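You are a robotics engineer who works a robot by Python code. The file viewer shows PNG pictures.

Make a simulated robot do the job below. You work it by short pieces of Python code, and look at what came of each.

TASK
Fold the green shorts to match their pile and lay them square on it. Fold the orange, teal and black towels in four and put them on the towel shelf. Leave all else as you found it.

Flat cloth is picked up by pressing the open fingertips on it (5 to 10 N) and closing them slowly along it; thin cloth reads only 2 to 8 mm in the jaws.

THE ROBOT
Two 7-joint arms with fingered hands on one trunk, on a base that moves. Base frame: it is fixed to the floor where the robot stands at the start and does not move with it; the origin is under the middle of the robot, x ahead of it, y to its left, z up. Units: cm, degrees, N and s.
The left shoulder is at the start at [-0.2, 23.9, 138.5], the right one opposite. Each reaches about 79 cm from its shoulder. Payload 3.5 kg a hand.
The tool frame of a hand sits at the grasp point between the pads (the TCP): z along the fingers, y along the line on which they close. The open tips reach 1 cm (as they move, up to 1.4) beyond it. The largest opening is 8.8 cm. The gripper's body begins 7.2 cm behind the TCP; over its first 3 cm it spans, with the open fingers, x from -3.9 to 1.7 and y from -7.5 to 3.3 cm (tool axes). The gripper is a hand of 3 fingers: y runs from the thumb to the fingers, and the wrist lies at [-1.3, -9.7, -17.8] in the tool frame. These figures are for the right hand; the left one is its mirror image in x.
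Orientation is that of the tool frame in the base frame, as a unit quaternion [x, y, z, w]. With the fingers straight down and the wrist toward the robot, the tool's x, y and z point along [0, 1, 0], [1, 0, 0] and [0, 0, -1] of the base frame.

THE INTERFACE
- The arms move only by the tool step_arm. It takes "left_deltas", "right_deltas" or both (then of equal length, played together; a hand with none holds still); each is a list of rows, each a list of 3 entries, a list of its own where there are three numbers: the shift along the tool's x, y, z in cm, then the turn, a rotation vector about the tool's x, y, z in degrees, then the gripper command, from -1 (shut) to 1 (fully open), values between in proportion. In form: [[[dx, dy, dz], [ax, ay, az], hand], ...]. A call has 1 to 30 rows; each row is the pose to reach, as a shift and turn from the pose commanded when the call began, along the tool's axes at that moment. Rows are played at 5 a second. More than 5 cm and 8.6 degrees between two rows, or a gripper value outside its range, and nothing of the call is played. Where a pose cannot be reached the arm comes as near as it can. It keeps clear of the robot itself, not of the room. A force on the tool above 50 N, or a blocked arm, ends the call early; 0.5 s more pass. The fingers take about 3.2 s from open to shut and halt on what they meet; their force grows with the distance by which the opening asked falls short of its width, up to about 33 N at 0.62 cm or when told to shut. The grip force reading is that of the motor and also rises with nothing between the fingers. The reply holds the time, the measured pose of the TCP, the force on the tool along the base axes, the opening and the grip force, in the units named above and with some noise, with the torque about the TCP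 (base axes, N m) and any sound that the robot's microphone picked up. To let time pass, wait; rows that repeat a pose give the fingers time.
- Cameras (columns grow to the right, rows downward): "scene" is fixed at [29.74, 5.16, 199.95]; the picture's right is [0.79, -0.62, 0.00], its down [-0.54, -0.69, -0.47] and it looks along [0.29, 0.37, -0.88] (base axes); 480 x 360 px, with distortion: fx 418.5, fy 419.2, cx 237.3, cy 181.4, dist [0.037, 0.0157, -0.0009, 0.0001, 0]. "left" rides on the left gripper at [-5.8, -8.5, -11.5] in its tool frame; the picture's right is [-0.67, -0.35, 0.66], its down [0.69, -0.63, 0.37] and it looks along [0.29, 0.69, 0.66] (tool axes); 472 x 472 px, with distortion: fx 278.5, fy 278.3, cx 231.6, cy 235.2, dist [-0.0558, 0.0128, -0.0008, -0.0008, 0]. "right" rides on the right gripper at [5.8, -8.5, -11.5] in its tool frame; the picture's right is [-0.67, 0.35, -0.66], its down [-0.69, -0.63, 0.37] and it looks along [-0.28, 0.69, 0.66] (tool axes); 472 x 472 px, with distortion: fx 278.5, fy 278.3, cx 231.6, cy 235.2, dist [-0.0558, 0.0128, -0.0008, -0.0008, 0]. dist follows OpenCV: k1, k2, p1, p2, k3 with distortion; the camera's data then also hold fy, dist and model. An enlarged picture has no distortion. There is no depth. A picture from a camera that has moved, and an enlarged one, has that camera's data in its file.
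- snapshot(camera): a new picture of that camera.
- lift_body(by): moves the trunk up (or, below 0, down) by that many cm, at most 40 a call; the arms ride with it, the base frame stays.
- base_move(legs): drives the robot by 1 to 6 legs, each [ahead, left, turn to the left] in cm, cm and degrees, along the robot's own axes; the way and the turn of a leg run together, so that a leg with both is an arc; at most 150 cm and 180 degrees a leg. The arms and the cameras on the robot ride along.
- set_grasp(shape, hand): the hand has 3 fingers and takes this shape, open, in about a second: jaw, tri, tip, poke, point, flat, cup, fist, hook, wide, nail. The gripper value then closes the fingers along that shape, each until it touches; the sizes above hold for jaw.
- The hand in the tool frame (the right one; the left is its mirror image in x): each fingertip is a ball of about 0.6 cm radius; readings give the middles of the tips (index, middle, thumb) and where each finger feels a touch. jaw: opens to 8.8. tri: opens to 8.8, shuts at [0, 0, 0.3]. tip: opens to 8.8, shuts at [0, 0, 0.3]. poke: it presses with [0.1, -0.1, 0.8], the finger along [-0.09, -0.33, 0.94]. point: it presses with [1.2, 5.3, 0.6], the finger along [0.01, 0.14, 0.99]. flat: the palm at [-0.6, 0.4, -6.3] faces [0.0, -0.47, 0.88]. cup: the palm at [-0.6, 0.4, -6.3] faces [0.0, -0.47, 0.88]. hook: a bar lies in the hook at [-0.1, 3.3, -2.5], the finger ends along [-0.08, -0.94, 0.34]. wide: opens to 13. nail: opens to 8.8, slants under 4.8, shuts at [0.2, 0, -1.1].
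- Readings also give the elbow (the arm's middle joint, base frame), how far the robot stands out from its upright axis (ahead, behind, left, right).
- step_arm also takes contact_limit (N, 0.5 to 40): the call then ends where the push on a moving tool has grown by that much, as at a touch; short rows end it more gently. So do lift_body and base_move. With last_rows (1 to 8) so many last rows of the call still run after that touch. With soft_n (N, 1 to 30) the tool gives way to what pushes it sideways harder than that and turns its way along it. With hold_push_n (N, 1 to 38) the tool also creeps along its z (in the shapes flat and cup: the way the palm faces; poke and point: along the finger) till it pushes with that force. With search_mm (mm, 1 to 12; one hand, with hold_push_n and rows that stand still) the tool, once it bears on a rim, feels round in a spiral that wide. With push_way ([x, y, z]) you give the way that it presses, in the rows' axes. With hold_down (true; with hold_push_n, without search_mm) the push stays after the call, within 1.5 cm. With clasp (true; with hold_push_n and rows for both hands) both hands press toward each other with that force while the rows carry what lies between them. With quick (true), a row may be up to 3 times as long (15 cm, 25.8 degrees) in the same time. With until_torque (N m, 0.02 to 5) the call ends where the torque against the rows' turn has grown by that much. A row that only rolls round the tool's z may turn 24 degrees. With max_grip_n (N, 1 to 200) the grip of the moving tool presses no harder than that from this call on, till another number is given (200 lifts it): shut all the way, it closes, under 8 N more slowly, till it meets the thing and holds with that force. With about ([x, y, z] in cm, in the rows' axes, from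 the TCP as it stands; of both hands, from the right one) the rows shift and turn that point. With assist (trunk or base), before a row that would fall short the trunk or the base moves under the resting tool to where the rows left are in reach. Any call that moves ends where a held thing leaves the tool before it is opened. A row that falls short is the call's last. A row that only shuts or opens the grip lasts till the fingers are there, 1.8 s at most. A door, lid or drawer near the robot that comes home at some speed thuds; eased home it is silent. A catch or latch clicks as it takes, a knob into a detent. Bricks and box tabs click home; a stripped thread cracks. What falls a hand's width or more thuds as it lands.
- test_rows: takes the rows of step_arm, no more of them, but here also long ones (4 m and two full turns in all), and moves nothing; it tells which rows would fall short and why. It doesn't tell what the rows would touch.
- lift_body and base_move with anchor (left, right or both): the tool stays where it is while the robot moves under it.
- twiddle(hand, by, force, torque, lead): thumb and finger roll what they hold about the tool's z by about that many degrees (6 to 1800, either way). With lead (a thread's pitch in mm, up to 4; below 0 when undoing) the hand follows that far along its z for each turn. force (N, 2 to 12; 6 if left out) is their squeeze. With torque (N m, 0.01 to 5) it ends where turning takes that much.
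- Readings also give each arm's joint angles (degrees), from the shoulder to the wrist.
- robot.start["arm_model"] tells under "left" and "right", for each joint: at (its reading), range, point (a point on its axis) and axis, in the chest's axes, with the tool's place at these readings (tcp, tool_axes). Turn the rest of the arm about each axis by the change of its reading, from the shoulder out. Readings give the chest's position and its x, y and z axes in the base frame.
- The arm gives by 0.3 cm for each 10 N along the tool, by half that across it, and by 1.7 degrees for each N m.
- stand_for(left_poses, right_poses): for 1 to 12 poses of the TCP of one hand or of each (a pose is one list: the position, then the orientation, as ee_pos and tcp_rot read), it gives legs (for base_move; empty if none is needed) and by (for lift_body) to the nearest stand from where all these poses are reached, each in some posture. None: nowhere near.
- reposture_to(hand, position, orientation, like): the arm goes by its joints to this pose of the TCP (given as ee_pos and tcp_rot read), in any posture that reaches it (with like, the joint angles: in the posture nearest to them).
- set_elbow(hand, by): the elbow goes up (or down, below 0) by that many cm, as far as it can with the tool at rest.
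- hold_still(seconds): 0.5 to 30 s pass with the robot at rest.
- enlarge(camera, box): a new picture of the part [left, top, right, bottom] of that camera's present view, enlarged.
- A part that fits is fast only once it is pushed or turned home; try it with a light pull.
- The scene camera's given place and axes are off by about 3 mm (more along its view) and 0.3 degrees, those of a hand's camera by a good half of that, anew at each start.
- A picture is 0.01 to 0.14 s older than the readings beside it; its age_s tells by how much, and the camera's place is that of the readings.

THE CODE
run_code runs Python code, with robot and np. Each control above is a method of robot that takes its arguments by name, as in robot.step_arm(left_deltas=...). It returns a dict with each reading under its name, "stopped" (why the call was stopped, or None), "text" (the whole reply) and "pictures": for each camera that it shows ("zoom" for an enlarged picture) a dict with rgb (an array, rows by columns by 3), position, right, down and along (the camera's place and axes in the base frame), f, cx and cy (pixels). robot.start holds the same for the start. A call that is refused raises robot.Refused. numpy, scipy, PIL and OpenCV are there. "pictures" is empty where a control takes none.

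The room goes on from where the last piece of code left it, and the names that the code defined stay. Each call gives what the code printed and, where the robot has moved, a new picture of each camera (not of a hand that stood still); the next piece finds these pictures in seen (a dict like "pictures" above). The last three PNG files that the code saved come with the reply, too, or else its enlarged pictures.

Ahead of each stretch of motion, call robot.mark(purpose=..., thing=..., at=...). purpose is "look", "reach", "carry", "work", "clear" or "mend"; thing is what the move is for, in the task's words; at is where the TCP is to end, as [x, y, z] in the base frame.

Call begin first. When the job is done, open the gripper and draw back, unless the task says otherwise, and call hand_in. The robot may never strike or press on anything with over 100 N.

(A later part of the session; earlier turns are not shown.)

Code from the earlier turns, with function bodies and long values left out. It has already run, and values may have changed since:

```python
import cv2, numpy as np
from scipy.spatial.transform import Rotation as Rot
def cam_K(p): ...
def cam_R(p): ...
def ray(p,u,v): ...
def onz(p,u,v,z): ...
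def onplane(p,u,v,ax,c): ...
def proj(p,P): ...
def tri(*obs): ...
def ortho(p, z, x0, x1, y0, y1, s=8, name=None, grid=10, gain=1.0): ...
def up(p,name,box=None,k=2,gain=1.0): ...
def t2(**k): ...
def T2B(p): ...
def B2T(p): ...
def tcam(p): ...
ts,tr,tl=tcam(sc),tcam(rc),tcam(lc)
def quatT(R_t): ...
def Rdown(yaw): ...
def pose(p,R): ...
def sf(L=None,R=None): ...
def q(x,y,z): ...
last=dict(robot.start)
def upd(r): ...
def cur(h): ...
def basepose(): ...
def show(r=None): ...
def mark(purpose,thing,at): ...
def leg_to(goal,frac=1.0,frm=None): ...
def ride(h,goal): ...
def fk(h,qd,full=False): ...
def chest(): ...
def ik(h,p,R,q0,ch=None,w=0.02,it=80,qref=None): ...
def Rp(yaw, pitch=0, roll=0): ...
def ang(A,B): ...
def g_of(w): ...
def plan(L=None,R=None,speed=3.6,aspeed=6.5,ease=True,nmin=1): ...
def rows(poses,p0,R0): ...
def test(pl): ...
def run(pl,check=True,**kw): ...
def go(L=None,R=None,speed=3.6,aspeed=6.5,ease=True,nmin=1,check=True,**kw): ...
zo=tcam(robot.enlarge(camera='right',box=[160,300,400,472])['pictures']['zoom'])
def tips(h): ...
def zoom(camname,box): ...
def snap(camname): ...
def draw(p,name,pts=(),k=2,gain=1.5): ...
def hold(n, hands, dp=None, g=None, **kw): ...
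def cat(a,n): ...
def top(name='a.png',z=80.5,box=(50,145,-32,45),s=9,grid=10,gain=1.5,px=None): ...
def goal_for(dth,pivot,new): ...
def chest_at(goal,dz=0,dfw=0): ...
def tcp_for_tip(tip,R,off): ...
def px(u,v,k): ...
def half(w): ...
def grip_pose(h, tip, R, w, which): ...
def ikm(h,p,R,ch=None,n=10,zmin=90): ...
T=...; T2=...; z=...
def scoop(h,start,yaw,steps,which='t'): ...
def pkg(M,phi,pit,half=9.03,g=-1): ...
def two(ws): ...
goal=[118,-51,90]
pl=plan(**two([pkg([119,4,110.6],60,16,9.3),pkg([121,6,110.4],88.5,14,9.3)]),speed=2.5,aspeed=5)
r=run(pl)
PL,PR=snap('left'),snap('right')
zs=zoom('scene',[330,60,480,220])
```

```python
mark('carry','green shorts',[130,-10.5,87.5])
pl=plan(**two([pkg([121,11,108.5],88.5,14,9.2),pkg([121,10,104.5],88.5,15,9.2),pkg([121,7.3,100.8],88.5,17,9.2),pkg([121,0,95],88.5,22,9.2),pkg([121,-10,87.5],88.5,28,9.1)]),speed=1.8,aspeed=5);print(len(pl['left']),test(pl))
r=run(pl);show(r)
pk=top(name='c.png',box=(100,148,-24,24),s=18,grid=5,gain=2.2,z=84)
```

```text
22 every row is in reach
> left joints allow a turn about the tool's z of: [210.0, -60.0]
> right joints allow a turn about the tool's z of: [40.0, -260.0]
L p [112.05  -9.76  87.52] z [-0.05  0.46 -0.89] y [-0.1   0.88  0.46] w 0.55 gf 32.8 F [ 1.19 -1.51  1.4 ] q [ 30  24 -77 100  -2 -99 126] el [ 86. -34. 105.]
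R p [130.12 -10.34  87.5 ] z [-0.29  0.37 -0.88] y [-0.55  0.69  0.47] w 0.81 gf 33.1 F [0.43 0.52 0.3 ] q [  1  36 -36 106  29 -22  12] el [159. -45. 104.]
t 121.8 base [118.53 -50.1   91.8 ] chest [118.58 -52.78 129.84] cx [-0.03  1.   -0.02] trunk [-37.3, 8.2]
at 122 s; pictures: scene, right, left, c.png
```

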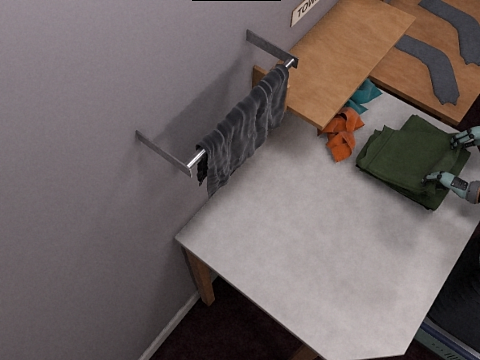

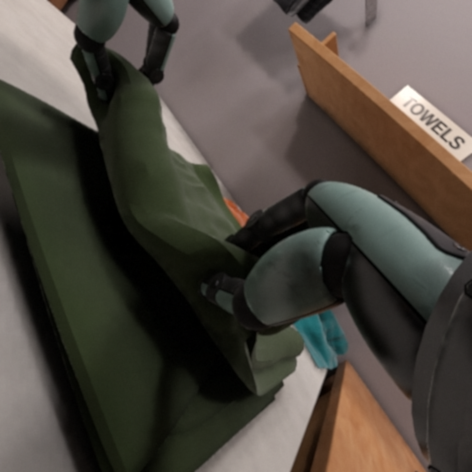

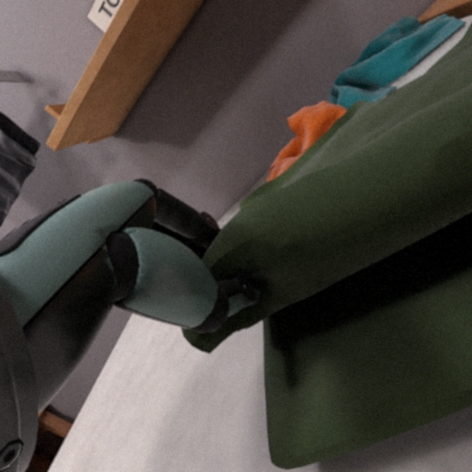

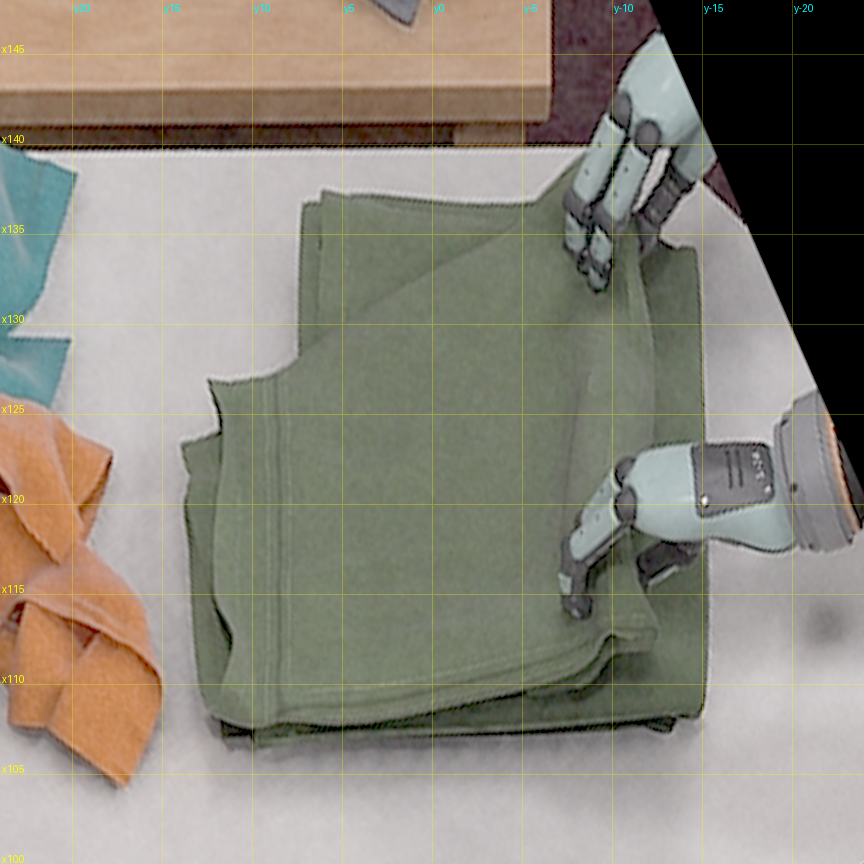

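```python
mark('carry','green shorts',[130,-12.9,84.8])
r=go(**two([pkg([121.1,-12.5,84.9],88.8,32,9.1)]),speed=1.0);show(r)
Ls=[];Rs=[]
for h,out,yaw in(('left',Ls,96.8),('right',Rs,128.8)):
    p,R=cur(h);d=np.array([np.cos(np.radians(yaw)),np.sin(np.radians(yaw)),0]);d=(d+[0,1,0])/np.linalg.norm(d+[0,1,0])
    out+= [(p-d*1.0+[0,0,.2],R,g_of(2.6)),(p-d*2.6+[0,0,.8],R,g_of(4.6)),(p-d*6.5+[0,0,2.5],R,g_of(5.5)),(p-d*8+[0,0,8],Rp(yaw-5,22),g_of(5.5))]
pl=plan(L=Ls,R=Rs,speed=0.6,aspeed=4);print(len(pl['left']),test(pl))
pl={h:v[:8]+v[9::2]+([v[-1]] if (len(v)-1-9)%2 else []) for h,v in pl.items()}
mark('clear','green shorts',Rs[-1][0])
r=run(pl);show(r)
pk=top(name='c.png',box=(100,148,-24,24),s=18,grid=5,gain=2.2,z=84)
```

```text
> left joints allow a turn about the tool's z of: [210.0, -60.0]
> right joints allow a turn about the tool's z of: [40.0, -160.0]
L p [112.06 -12.2   84.99] z [-0.06  0.53 -0.85] y [-0.1   0.84  0.53] w 0.55 gf 32.7 F [ 0.22 -0.36  2.3 ] q [ 26  22 -81  95 -12 -99 132] el [ 86. -36. 104.]
R p [130.13 -12.78  84.95] z [-0.34  0.41 -0.85] y [-0.53  0.66  0.53] w 0.81 gf 33.1 F [0.66 1.49 1.4 ] q [ -3  35 -37 102  24  -9   6] el [158. -48. 104.]
t 123.1 base [118.53 -50.1   91.8 ] chest [118.57 -52.81 129.84] cx [-0.03  1.   -0.02] trunk [-37.3, 8.2]
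23 every row is in reach
> left joints allow a turn about the tool's z of: [170.0, -50.0]
> right joints allow a turn about the tool's z of: [40.0, -60.0]
L p [112.55 -20.19  92.89] z [-0.01  0.37 -0.93] y [-0.03  0.93  0.37] w 5.51 gf 0.1 F [ 0.07 -0.12  0.7 ] q [  19   27  -76  124    2 -114  118] el [ 83. -39. 104.]
R p [132.83 -20.34  92.86] z [-0.21  0.32 -0.92] y [-0.52  0.77  0.38] w 5.45 gf 0.0 F [-0.49  0.53  0.3 ] q [-20  37 -26 132  27 -41  17] el [159. -56. 106.]
t 128.5 base [118.53 -50.1   91.8 ] chest [118.57 -52.9  129.83] cx [-0.03  1.   -0.02] trunk [-37.3, 8.2]
at 128 s; pictures: scene, right, left, c.png
```

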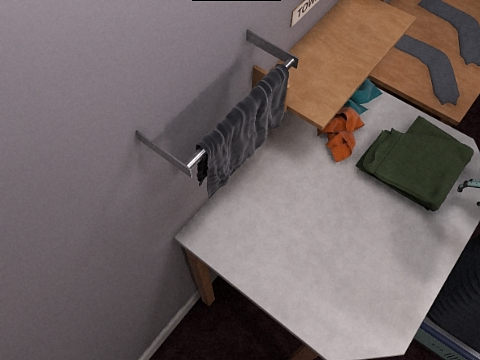

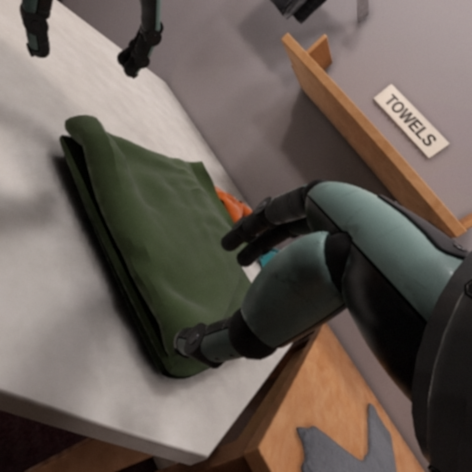

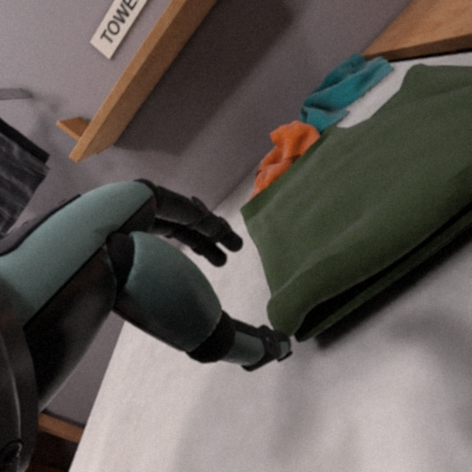

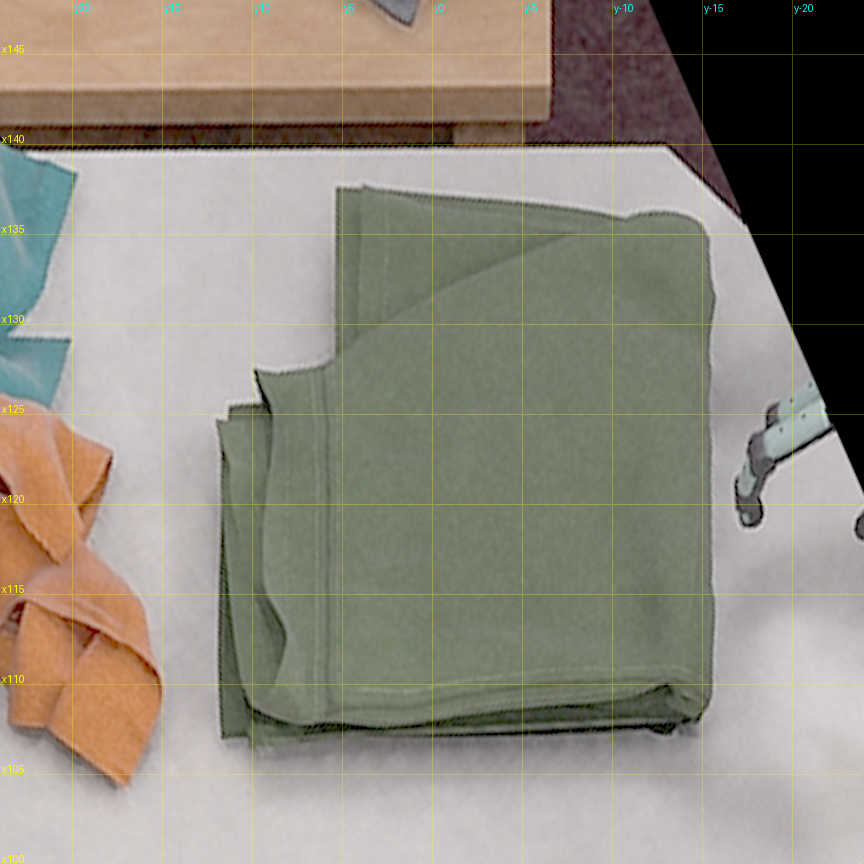

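```python
draw(zoom('right',[40,100,330,390]),'a.png',k=1.8,gain=2.2)
zs=zoom('scene',[315,100,375,165]);draw(zs,'b.png',k=2.2,gain=1.4)
draw(zoom('scene',[345,105,480,220]),'c.png',k=2,gain=2.2)
```

```text
at 128 s; pictures: a.png, b.png, c.png
```

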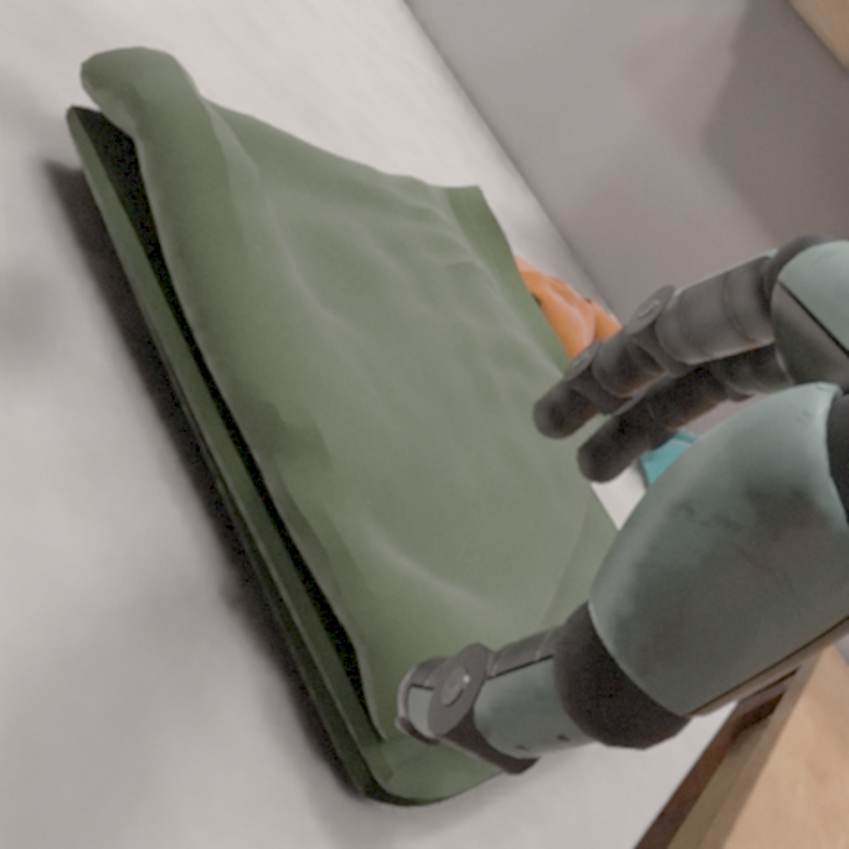

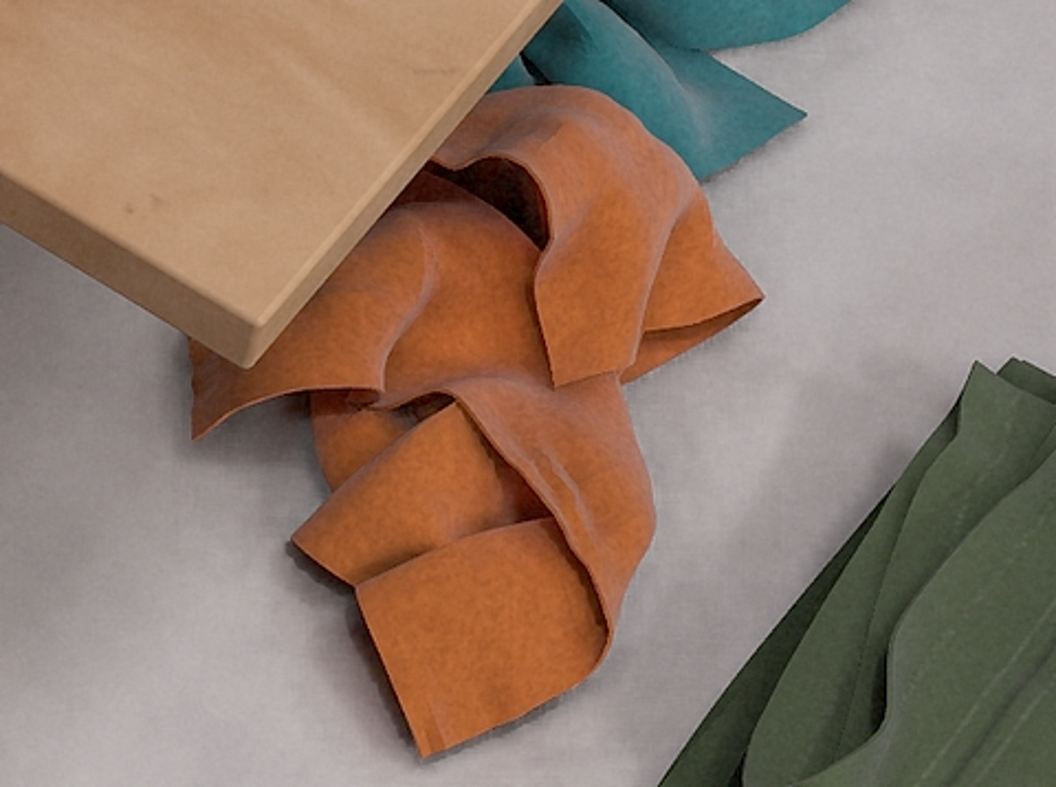

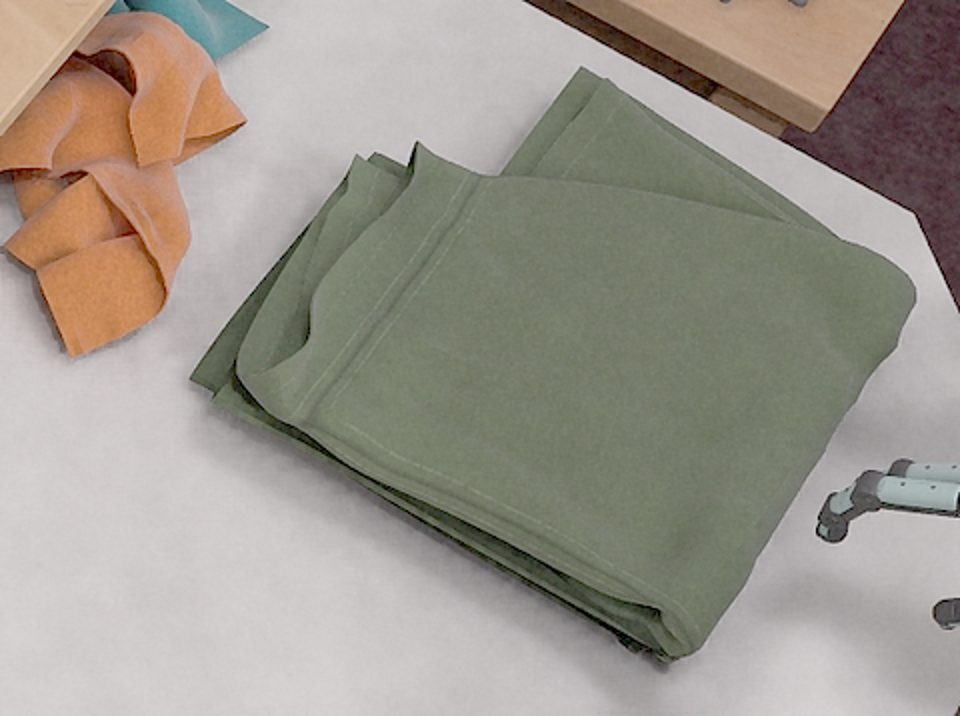

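```python
print('A',tri((zs,*px(425,757,2.2)),(zo,*px(48,450,2))))
print('A side fold',tri((zs,*px(600,670,2.2)),(zo,*px(165,678,2))))
print('A flap inner',tri((zs,*px(553,517,2.2)),(zo,*px(320,572,2))))
print('B',tri((zs,*px(553,387,2.2)),(zo,*px(450,595,2))))
print('B2',tri((zs,*px(762,297,2.2)),(zo,*px(540,845,2))))
print('ridge',tri((zs,*px(455,397,2.2)),(zo,*px(425,447,2))))
print('C',tri((zs,*px(193,440,2.2)),(tr,*px(165,188,2))))
print('flap left',tri((zs,*px(357,585,2.2)),(tr,*px(187,222,2))), 'D?',tri((zs,*px(292,540,2.2)),(tr,*px(176,207,2))))
ortho(zs,82,102,132,10,36,s=28,name='a.png',grid=5,gain=1.4)
ortho(zo,82,102,145,10,42,s=22,name='b.png',grid=5,gain=1.4)
```

```text
A (array([106.38,  17.47,  80.64]), [0.03, 0.03])
A side fold (array([111.69,  15.22,  80.86]), [0.03, 0.03])
A flap inner (array([113.35,  18.53,  83.08]), [0.17, 0.17])
B (array([117.92,  20.84,  82.45]), [0.17, 0.17])
B2 (array([125.52,  18.11,  80.76]), [0.14, 0.14])
ridge (array([114.42,  22.55,  84.04]), [0.12, 0.12])
C (array([106.84,  25.97,  86.98]), [0.64, 0.64])
flap left (array([109.33,  21.33,  81.52]), [0.45, 0.45]) D? (array([107.56,  23.16,  84.38]), [0.21, 0.21])
at 128 s; pictures: a.png, b.png
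```

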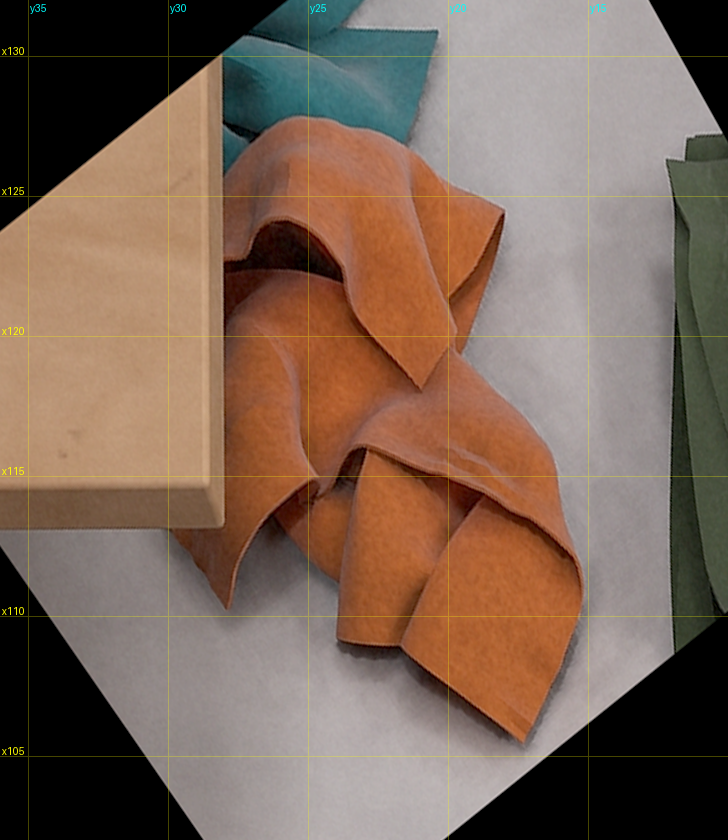

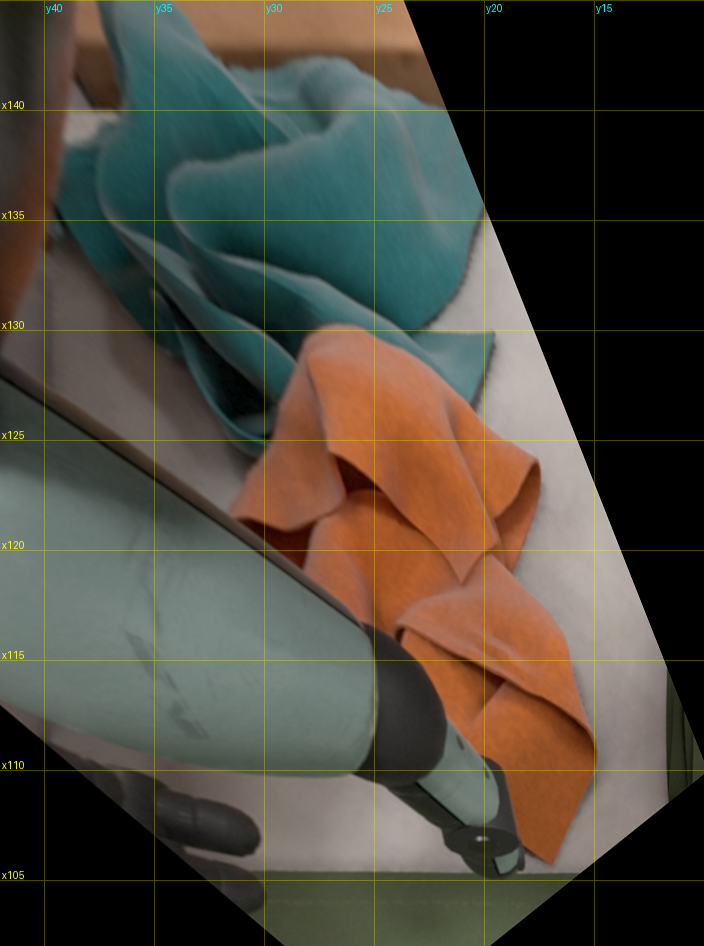

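```python
goal=[103,-44,90]
mark('reach','orange towel',[109,18.3,86])
g36=g_of(3.4)
r=go(L=[([116,-8,102],Rp(60,10),g36)],R=[([136,-12,108],Rp(125,25),None)],speed=4)
r=upd(robot.base_move(legs=[leg_to(goal)]));r=upd(robot.lift_body(by=-13));show(r)
pA=np.array([109.0,18.2,85.5])
pl=plan(L=[([105,9,89],Rp(35,5),g36),(pA,Rp(17,0),g36)],speed=3.2);print(test(pl))
r=run(pl);show(r)
z=zoom('left',[130,140,390,400]);T=tips('left');T2=T.copy();T2[:,2]=[81.7,81.7,80.8]
draw(z,'a.png',list(T2),k=1.8,gain=1.6);print(T)
```

```text
> left joints allow a turn about the tool's z of: [290.0, -80.0]
> right joints allow a turn about the tool's z of: [20.0, -270.0]
L p [101.52  -1.89  89.15] z [ 0.09  0.15 -0.98] y [0.52 0.84 0.18] w 3.45 gf 0.1 F [ 0.97 -0.23  1.4 ] q [ 40  30 -48 125  46 -95  70] el [ 68. -20.  95.]
R p [121.3   -6.16  93.64] z [-0.23  0.32 -0.92] y [-0.5   0.77  0.39] w 5.45 gf 0.1 F [-0.66  0.67  1.5 ] q [  4  61 -14 144  50 -56  43] el [153. -37. 101.]
t 134.5 base [102.9  -44.22  90.1 ] chest [102.72 -43.64 116.61] cx [-0.    0.99 -0.12] trunk [-24.3, 21.2]
left hand would fall short: row 8 (row 8: the arm is stretched; short by 0.6 cm and 1.0 degrees; the last pose is in reach with the trunk moved by -10.0 cm; with assist the robot looks for a place from which the rows are in reach)
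Traceback (most recent call last):
  File "code63", line 9, in <module>
    r=run(pl);show(r)
  File "code14", line 44, in run
    if 'every row is in reach' not in t: raise RuntimeError('NOT RUN: '+t)
                                         ^^^^^^^^^^^^^^^^^^^^^^^^^^^^^^^^^
RuntimeError: NOT RUN: left hand would fall short: row 8 (row 8: the arm is stretched; short by 0.6 cm and 1.0 degrees; the last pose is in reach with the trunk moved by -10.0 cm; with assist the robot looks for a place from which the rows are in reach)
at 135 s; pictures: scene, right, left
```

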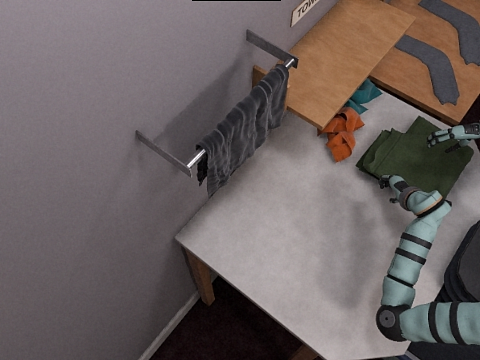

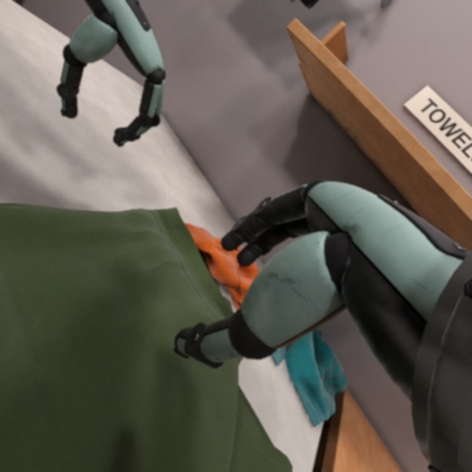

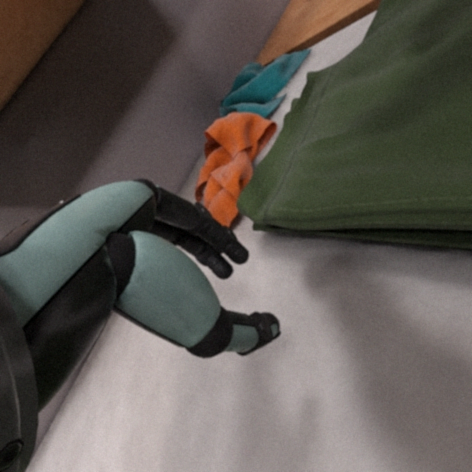

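```python
mark('reach','orange towel',[108.8,18.2,83.5])
r=go(L=[([106,12.5,90],Rp(28,3),g36)],R=[([124,2,100],Rp(125,20),None)],speed=3.4)
r=upd(robot.lift_body(by=-6));show(r)
pl=plan(L=[([108.8,18.2,84],Rp(20,3),g36)],speed=2.5);print(test(pl))
r=run(pl);show(r)
z=zoom('left',[130,140,390,400]);T=tips('left');T2=T.copy();T2[:,2]=[81.7,81.7,80.8]
draw(z,'a.png',list(T2),k=1.8,gain=1.6);print(T)
```

```text
> left joints allow a turn about the tool's z of: [50.0, -130.0]
> right joints allow a turn about the tool's z of: [80.0, -270.0]
L p [105.97  12.43  84.03] z [ 0.05  0.03 -1.  ] y [0.88 0.47 0.05] w 3.45 gf 0.1 F [-0.18 -0.78  0.5 ] q [ 69  27 -49  82  83 -71  15] el [73. -9. 98.]
R p [123.88   1.93  93.96] z [-0.2   0.28 -0.94] y [-0.53  0.77  0.34] w 5.45 gf 0.1 F [0.84 0.52 0.  ] q [ 30  86 -21 136  68 -45  47] el [156. -28. 108.]
t 138.1 base [102.9  -44.22  90.1 ] chest [102.73 -41.31 110.41] cx [-0.    0.98 -0.2 ] trunk [-18.3, 27.2]
every row is in reach
> left joints allow a turn about the tool's z of: [20.0, -120.0]
L p [108.77  18.23  83.83] z [ 0.04  0.01 -1.  ] y [0.94 0.34 0.05] w 3.45 gf 0.2 F [ 0.18 -0.56 -0.7 ] q [ 78  15 -45  51  95 -71 -12] el [ 81.  -7. 100.]
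R p [123.87   2.02  93.86] z [-0.2   0.28 -0.94] y [-0.53  0.77  0.34] w 5.45 gf 0.0 F [0.94 0.5  0.5 ] q [ 30  86 -21 136  68 -45  47] el [156. -28. 108.]
t 139.5 base [102.9  -44.22  90.1 ] chest [102.76 -41.24 110.41] cx [-0.    0.98 -0.2 ] trunk [-18.3, 27.2]
[[111.05  18.52  83.6 ]
 [110.7   19.9   83.66]
 [106.55  17.42  83.53]]
at 140 s; pictures: scene, right, left, a.png
```

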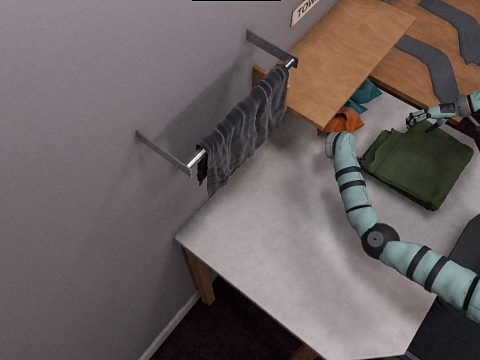

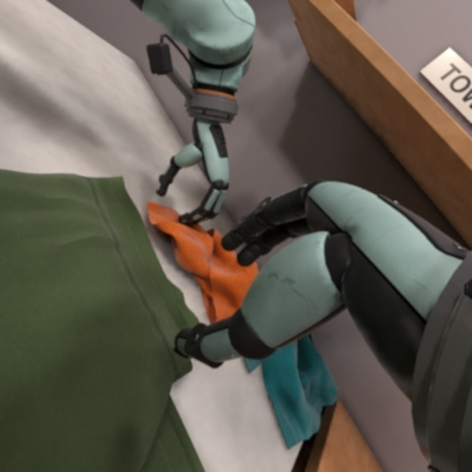

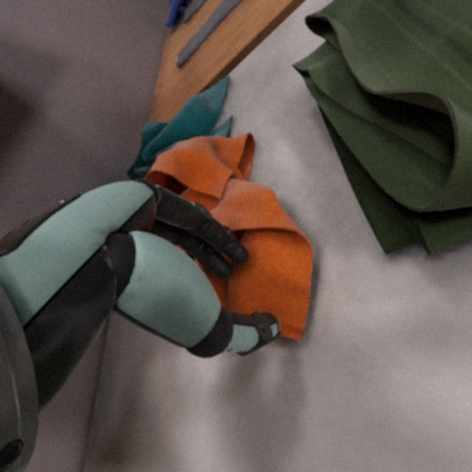

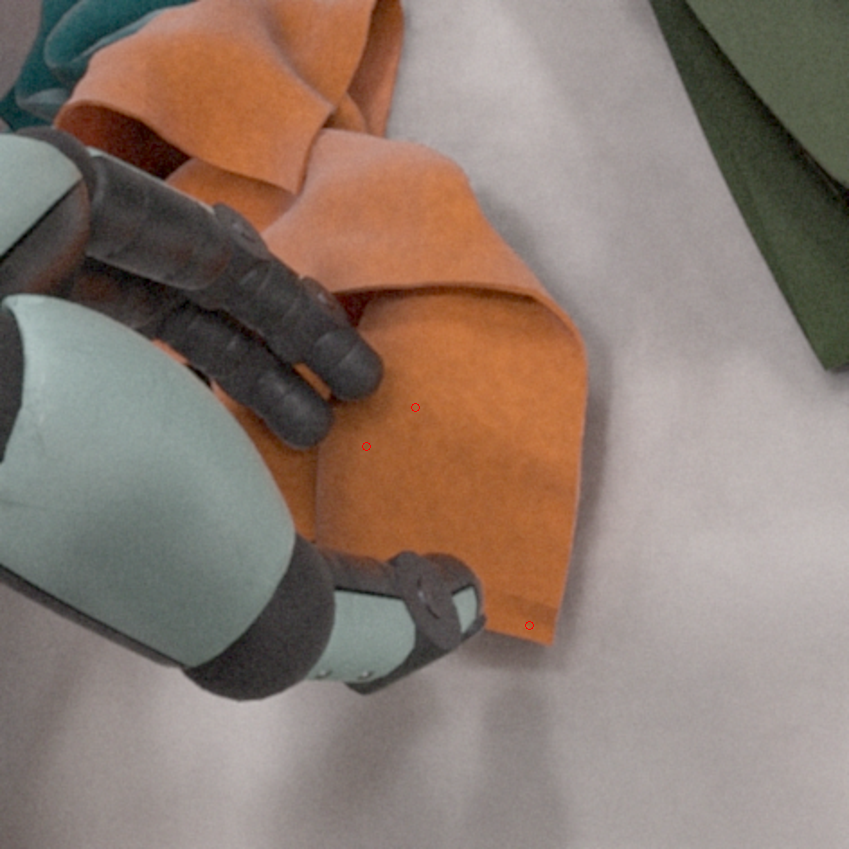

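```python
Lh=('left',);Rh=('right',)
mark('reach','orange towel',[109.4,17.9,81.3])
r=go(L=[([109.4,17.9,81.9],Rp(14,1),g_of(3.0))],speed=1.2,nmin=4)
r=run(cat(hold(1,Lh,[0,0,-.4]),4),hold_push_n=6);show(r);print(tips('left'))
draw(zoom('left',[150,160,370,380]),'a.png',k=1.5,gain=1.6)
mark('work','orange towel',[109.4,17.9,81.2])
r=run(cat(hold(7,Lh,None,g=-1),3),hold_push_n=6);show(r);print(tips('left'))
draw(zoom('left',[150,160,370,380]),'b.png',k=1.5,gain=1.6)
```

```text
> left joints allow a turn about the tool's z of: [10.0, -120.0]
> left joints allow a turn about the tool's z of: [10.0, -120.0]
L p [109.44  17.92  81.23] z [ 0.02  0.01 -1.  ] y [0.97 0.24 0.02] w 3.1 gf 0.2 F [-0.16 -0.68  1.8 ] q [ 79  11 -44  42  98 -72 -24] el [ 83.  -7. 100.]
R p [123.9    2.02  93.83] z [-0.2   0.28 -0.94] y [-0.53  0.77  0.34] w 5.45 gf 0.0 F [0.96 0.6  0.7 ] q [ 30  86 -21 136  68 -45  47] el [156. -28. 108.]
t 142.4 base [102.9  -44.22  90.1 ] chest [102.78 -41.24 110.41] cx [-0.    0.98 -0.2 ] trunk [-18.3, 27.2]
[[111.63  17.94  80.94]
 [111.26  19.28  81.  ]
 [107.43  17.42  81.05]]
> left joints allow a turn about the tool's z of: [10.0, -120.0]
L p [109.43  17.91  81.02] z [ 0.02  0.01 -1.  ] y [0.97 0.24 0.02] w 0.0 gf 32.8 F [ 0.03 -0.31  3.  ] q [ 79  10 -44  42  97 -72 -24] el [ 83.  -8. 100.]
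R p [123.9    2.01  93.85] z [-0.2   0.28 -0.94] y [-0.53  0.77  0.34] w 5.45 gf 0.0 F [0.26 0.66 0.3 ] q [ 30  86 -21 136  68 -45  47] el [156. -28. 108.]
t 146.5 base [102.9  -44.22  90.1 ] chest [102.78 -41.26 110.41] cx [-0.    0.98 -0.2 ] trunk [-18.3, 27.2]
[[109.35  17.3   80.79]
 [108.49  18.44  81.08]
 [110.46  18.44  81.27]]
at 147 s; pictures: scene, left, a.png, b.png
```

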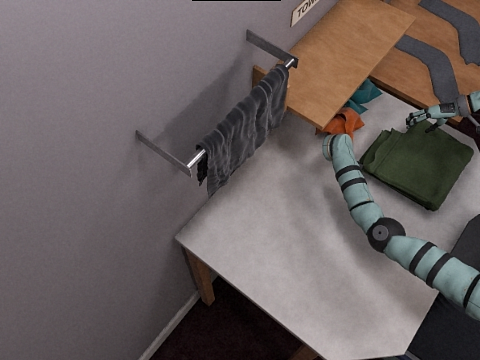

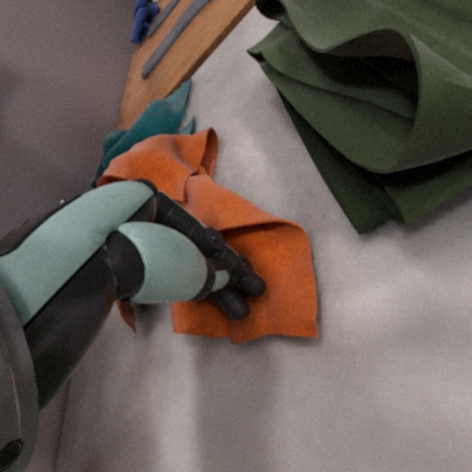

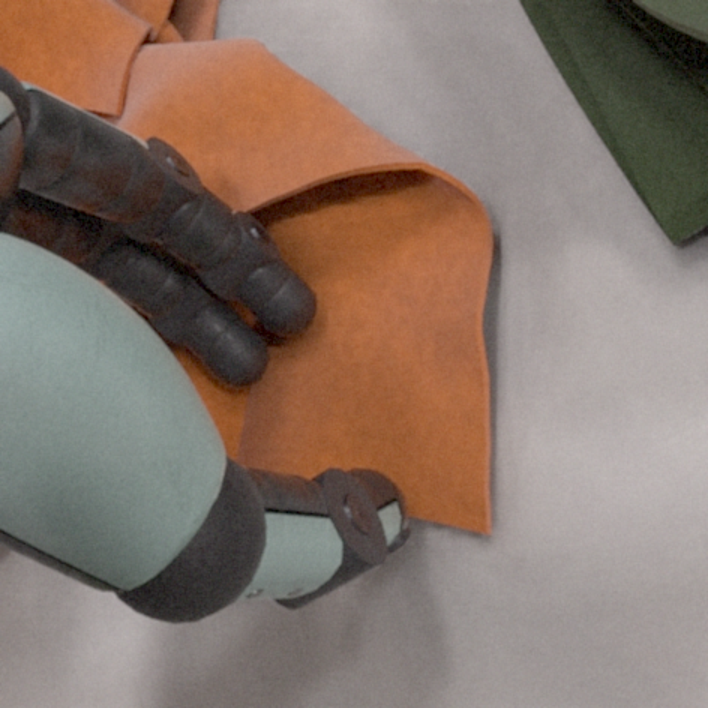

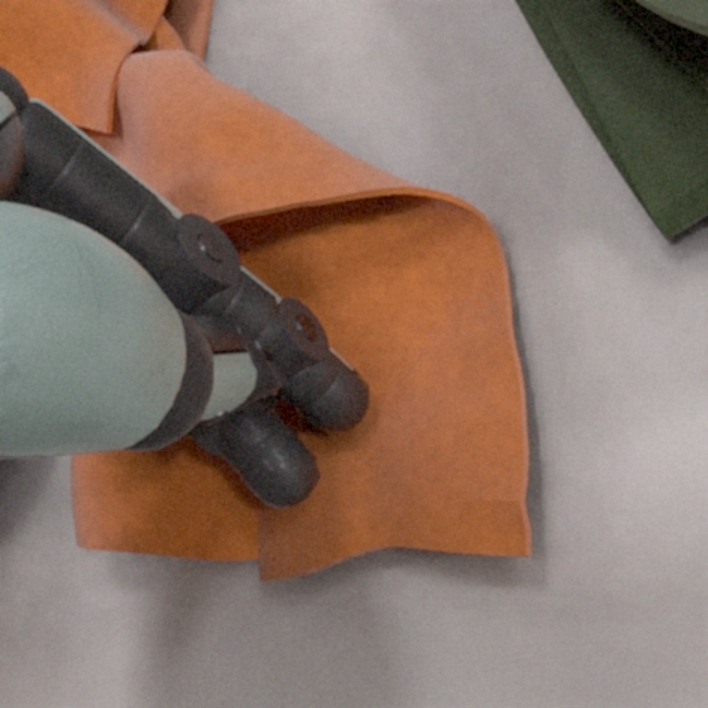

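```python
zl=zoom('left',[150,160,370,380])
for uv in ((531,556),(262,581),(78,546),(510,270),(470,205),(225,222)):
    print(uv,onz(zl,*px(*uv,1.5),80.6))
mark('mend','orange towel',[108.3,17,83])
r=go(L=[([109.2,17.7,82.6],None,-.8),([108.3,17.0,83.0],Rp(10,2),g_of(4.2))],speed=.45,ease=False)
r=upd(robot.hold_still(seconds=.5)) if last['left_width']<3.8 else r
show(r)
zl=zoom('left',[150,160,410,420]);T=tips('left');T2=T.copy();T2[:,2]=[81.2,81.2,80.6]
draw(zl,'a.png',list(T2),k=1.8,gain=1.6);print(T)
draw(zoom('right',[130,170,250,290]),'b.png',k=1.6,gain=1.6)
```

```text
(531, 556) [105.79  14.95  80.6 ]
(262, 581) [107.05  19.68  80.6 ]
(78, 546) [109.39  24.48  80.6 ]
(510, 270) [109.89  13.67  80.6 ]
(470, 205) [111.41  13.86  80.6 ]
(225, 222) [114.68  19.1   80.6 ]
> left joints allow a turn about the tool's z of: [10.0, -130.0]
L p [108.32  17.02  82.87] z [ 0.03  0.   -1.  ] y [0.98 0.17 0.03] w 4.32 gf 0.1 F [ 0.26 -1.5  -0.1 ] q [ 78  14 -43  48 101 -77 -23] el [ 81.  -7. 100.]
R p [123.9    2.02  93.83] z [-0.2   0.28 -0.94] y [-0.53  0.77  0.34] w 5.45 gf 0.0 F [0.16 0.68 0.1 ] q [ 30  86 -21 136  68 -45  47] el [156. -28. 108.]
t 150.0 base [102.9  -44.22  90.1 ] chest [102.77 -41.24 110.41] cx [-0.    0.98 -0.2 ] trunk [-18.3, 27.2]
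[[111.06  16.93  82.57]
 [110.85  18.47  82.64]
 [105.51  16.73  82.46]]
at 150 s; pictures: scene, left, a.png, b.png
```

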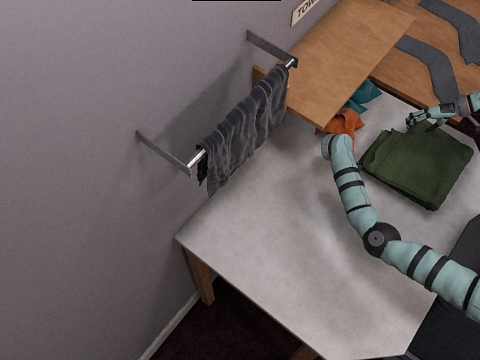

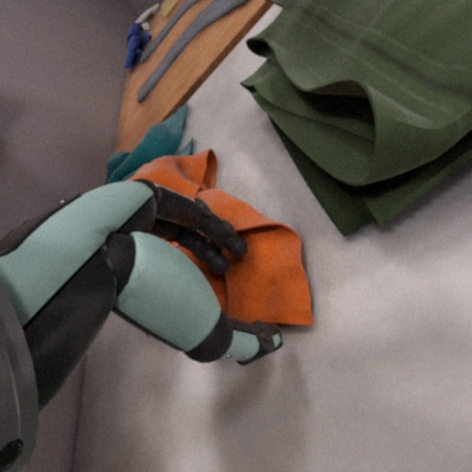

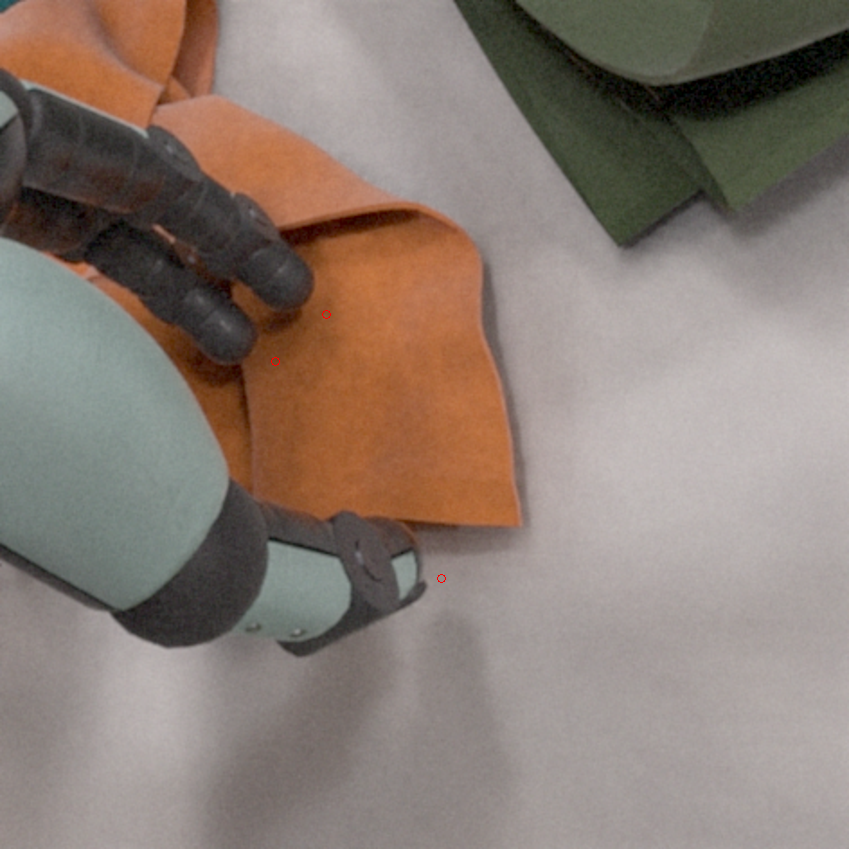

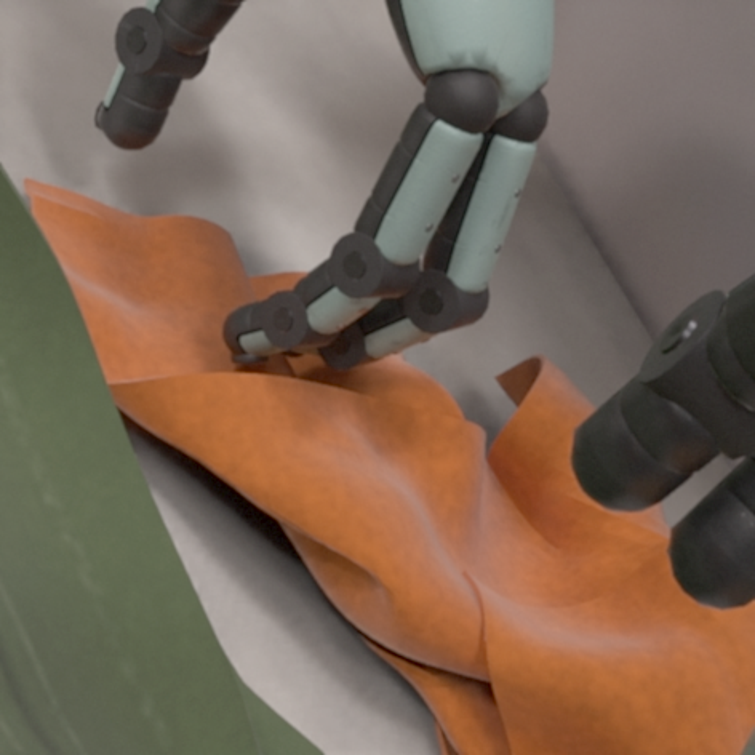

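```python
zr=zoom('right',[130,170,250,290])
print('corner',tri((zl,*px(522,527,1.8)),(zr,*px(25,180,1.6))))
for a in ((450,526),(400,522),(350,518),(300,515)):
    best=min((tri((zl,*px(*a,1.8)),(zr,*px(*b,1.6))) for b in ((60,187),(90,200),(115,211),(140,216),(170,215),(195,217),(220,226),(236,245))),key=lambda t:t[1][0])
    print(a,best)
```

```text
corner (array([105.62,  15.06,  80.88]), [0.13, 0.13])
(450, 526) (array([105.93,  15.91,  81.16]), [0.07, 0.07])
(400, 522) (array([106.49,  16.9 ,  81.23]), [0.1, 0.1])
(350, 518) (array([106.76,  17.51,  81.5 ]), [0.07, 0.07])
(300, 515) (array([107.11,  18.31,  82.05]), [0.09, 0.09])
at 150 s; pictures: 332_zoom.png
```

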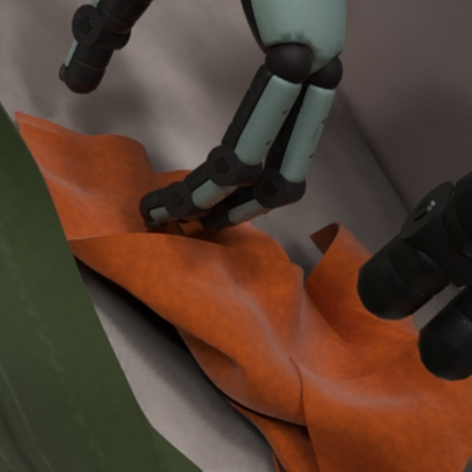

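```python
mark('mend','orange towel',[109,17.3,81.3])
r=go(L=scoop('left',[105.1,16.8],6,[(0,4.3,24,80.85)]),speed=1.0,aspeed=5);show(r);print(tips('left'))
pl=cat(plan(L=scoop('left',[105.1,16.8],6,[(1.7,2.8,27,80.82),(3.0,1.3,30,80.82),(3.4,0,30,80.85)]),speed=0.2,aspeed=2,ease=False),3);print(len(pl['left']))
r=run(pl);show(r);print(tips('left'))
draw(zoom('left',[150,160,410,420]),'a.png',k=1.8,gain=1.6)
draw(zoom('right',[130,170,250,290]),'b.png',k=1.6,gain=1.6)
```

```text
> left joints allow a turn about the tool's z of: [20.0, -170.0]
L p [107.46  17.07  82.27] z [ 0.4   0.05 -0.91] y [0.91 0.09 0.41] w 4.29 gf 0.0 F [ 0.9  -1.85  0.5 ] q [ 67  15 -29  50 112 -72 -48] el [ 79. -10.  95.]
R p [123.9    2.02  93.83] z [-0.2   0.28 -0.94] y [-0.53  0.77  0.34] w 5.45 gf 0.1 F [0.31 0.44 0.1 ] q [ 30  86 -21 136  68 -45  47] el [156. -28. 108.]
t 151.6 base [102.9  -44.22  90.1 ] chest [102.75 -41.24 110.41] cx [-0.    0.98 -0.2 ] trunk [-18.3, 27.2]
[[110.08  16.77  83.01]
 [109.97  18.32  83.09]
 [104.98  16.8   80.96]]
14
> left joints allow a turn about the tool's z of: [10.0, -170.0]
L p [109.    17.18  81.35] z [ 0.5   0.05 -0.87] y [0.86 0.09 0.5 ] w 0.0 gf 32.7 F [ 0.51 -1.76  1.1 ] q [ 66  11 -25  44 116 -71 -57] el [ 80. -10.  95.]
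R p [123.91   2.03  93.82] z [-0.2   0.28 -0.94] y [-0.53  0.77  0.34] w 5.45 gf 0.0 F [0.31 0.44 0.2 ] q [ 30  86 -21 136  68 -45  47] el [156. -28. 108.]
t 154.8 base [102.9  -44.22  90.1 ] chest [102.75 -41.25 110.4 ] cx [-0.    0.98 -0.2 ] trunk [-18.3, 27.2]
[[109.28  16.74  81.11]
 [109.02  18.26  81.14]
 [109.04  17.42  81.11]]
at 156 s; pictures: scene, left, a.png, b.png
```

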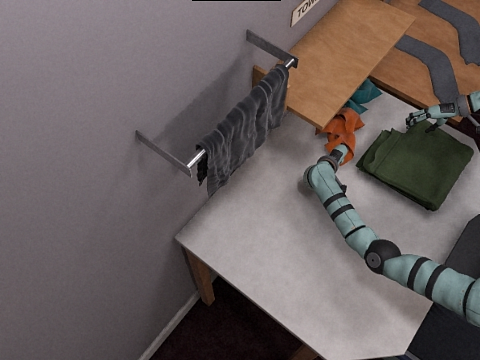

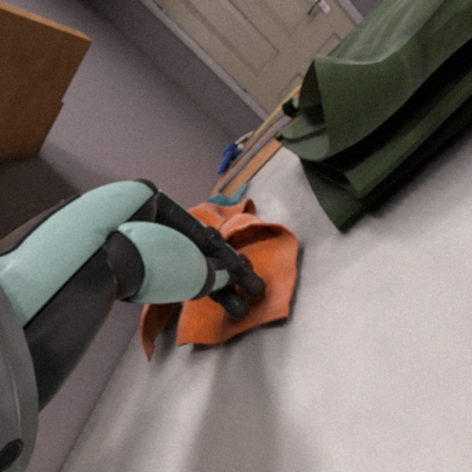

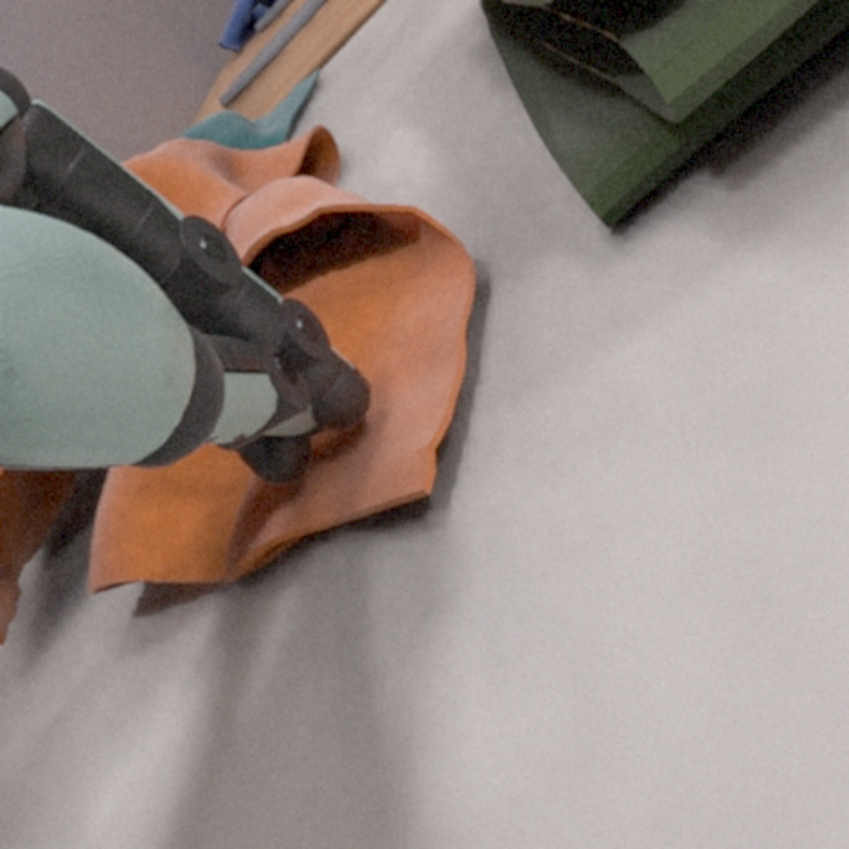

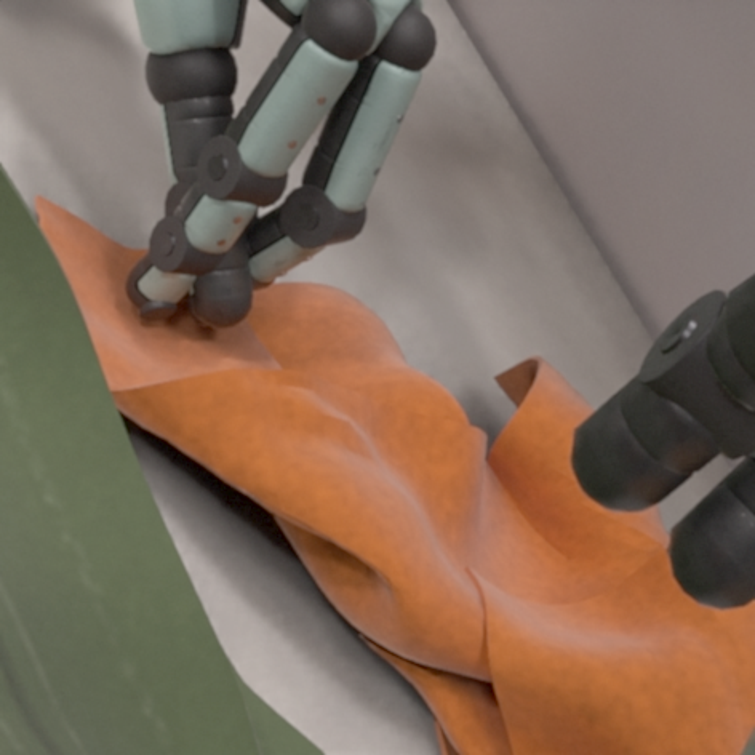

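```python
mark('mend','orange towel',[108.6,17,83.6])
r=go(L=[([108.9,17.1,82.8],Rp(8,24),-.8),([108.6,17.0,83.6],Rp(25,0),g_of(4.6))],speed=.5,aspeed=3.2,ease=False)
show(r)
zl=zoom('left',[150,160,410,420]);T=tips('left');T2=T.copy();T2[:,2]=[81.0,81.0,80.6]
draw(zl,'a.png',list(T2),k=1.8,gain=1.6);print(T)
ortho(zl,80.8,100,120,8,28,s=36,name='b.png',grid=2,gain=1.5)
zr=zoom('right',[130,170,250,290]);draw(zr,'c.png',k=1.6,gain=1.6)
```

```text
> left joints allow a turn about the tool's z of: [30.0, -110.0]
L p [108.48  16.97  83.66] z [ 0.01 -0.   -1.  ] y [0.91 0.42 0.01] w 4.52 gf 0.1 F [ 0.49 -1.86 -0.5 ] q [ 77  18 -48  60  90 -72   1] el [ 79.  -7. 100.]
R p [123.9    2.02  93.83] z [-0.2   0.28 -0.94] y [-0.53  0.77  0.34] w 5.45 gf 0.1 F [-0.48  1.04  0.1 ] q [ 30  86 -21 136  68 -45  47] el [156. -28. 108.]
t 160.5 base [102.9  -44.22  90.1 ] chest [102.77 -41.2  110.27] cx [-0.    0.98 -0.2 ] trunk [-18.3, 27.2]
[[111.28  17.69  83.33]
 [110.71  19.12  83.28]
 [105.76  15.71  83.33]]
at 160 s; pictures: scene, left, a.png, b.png, c.png
```

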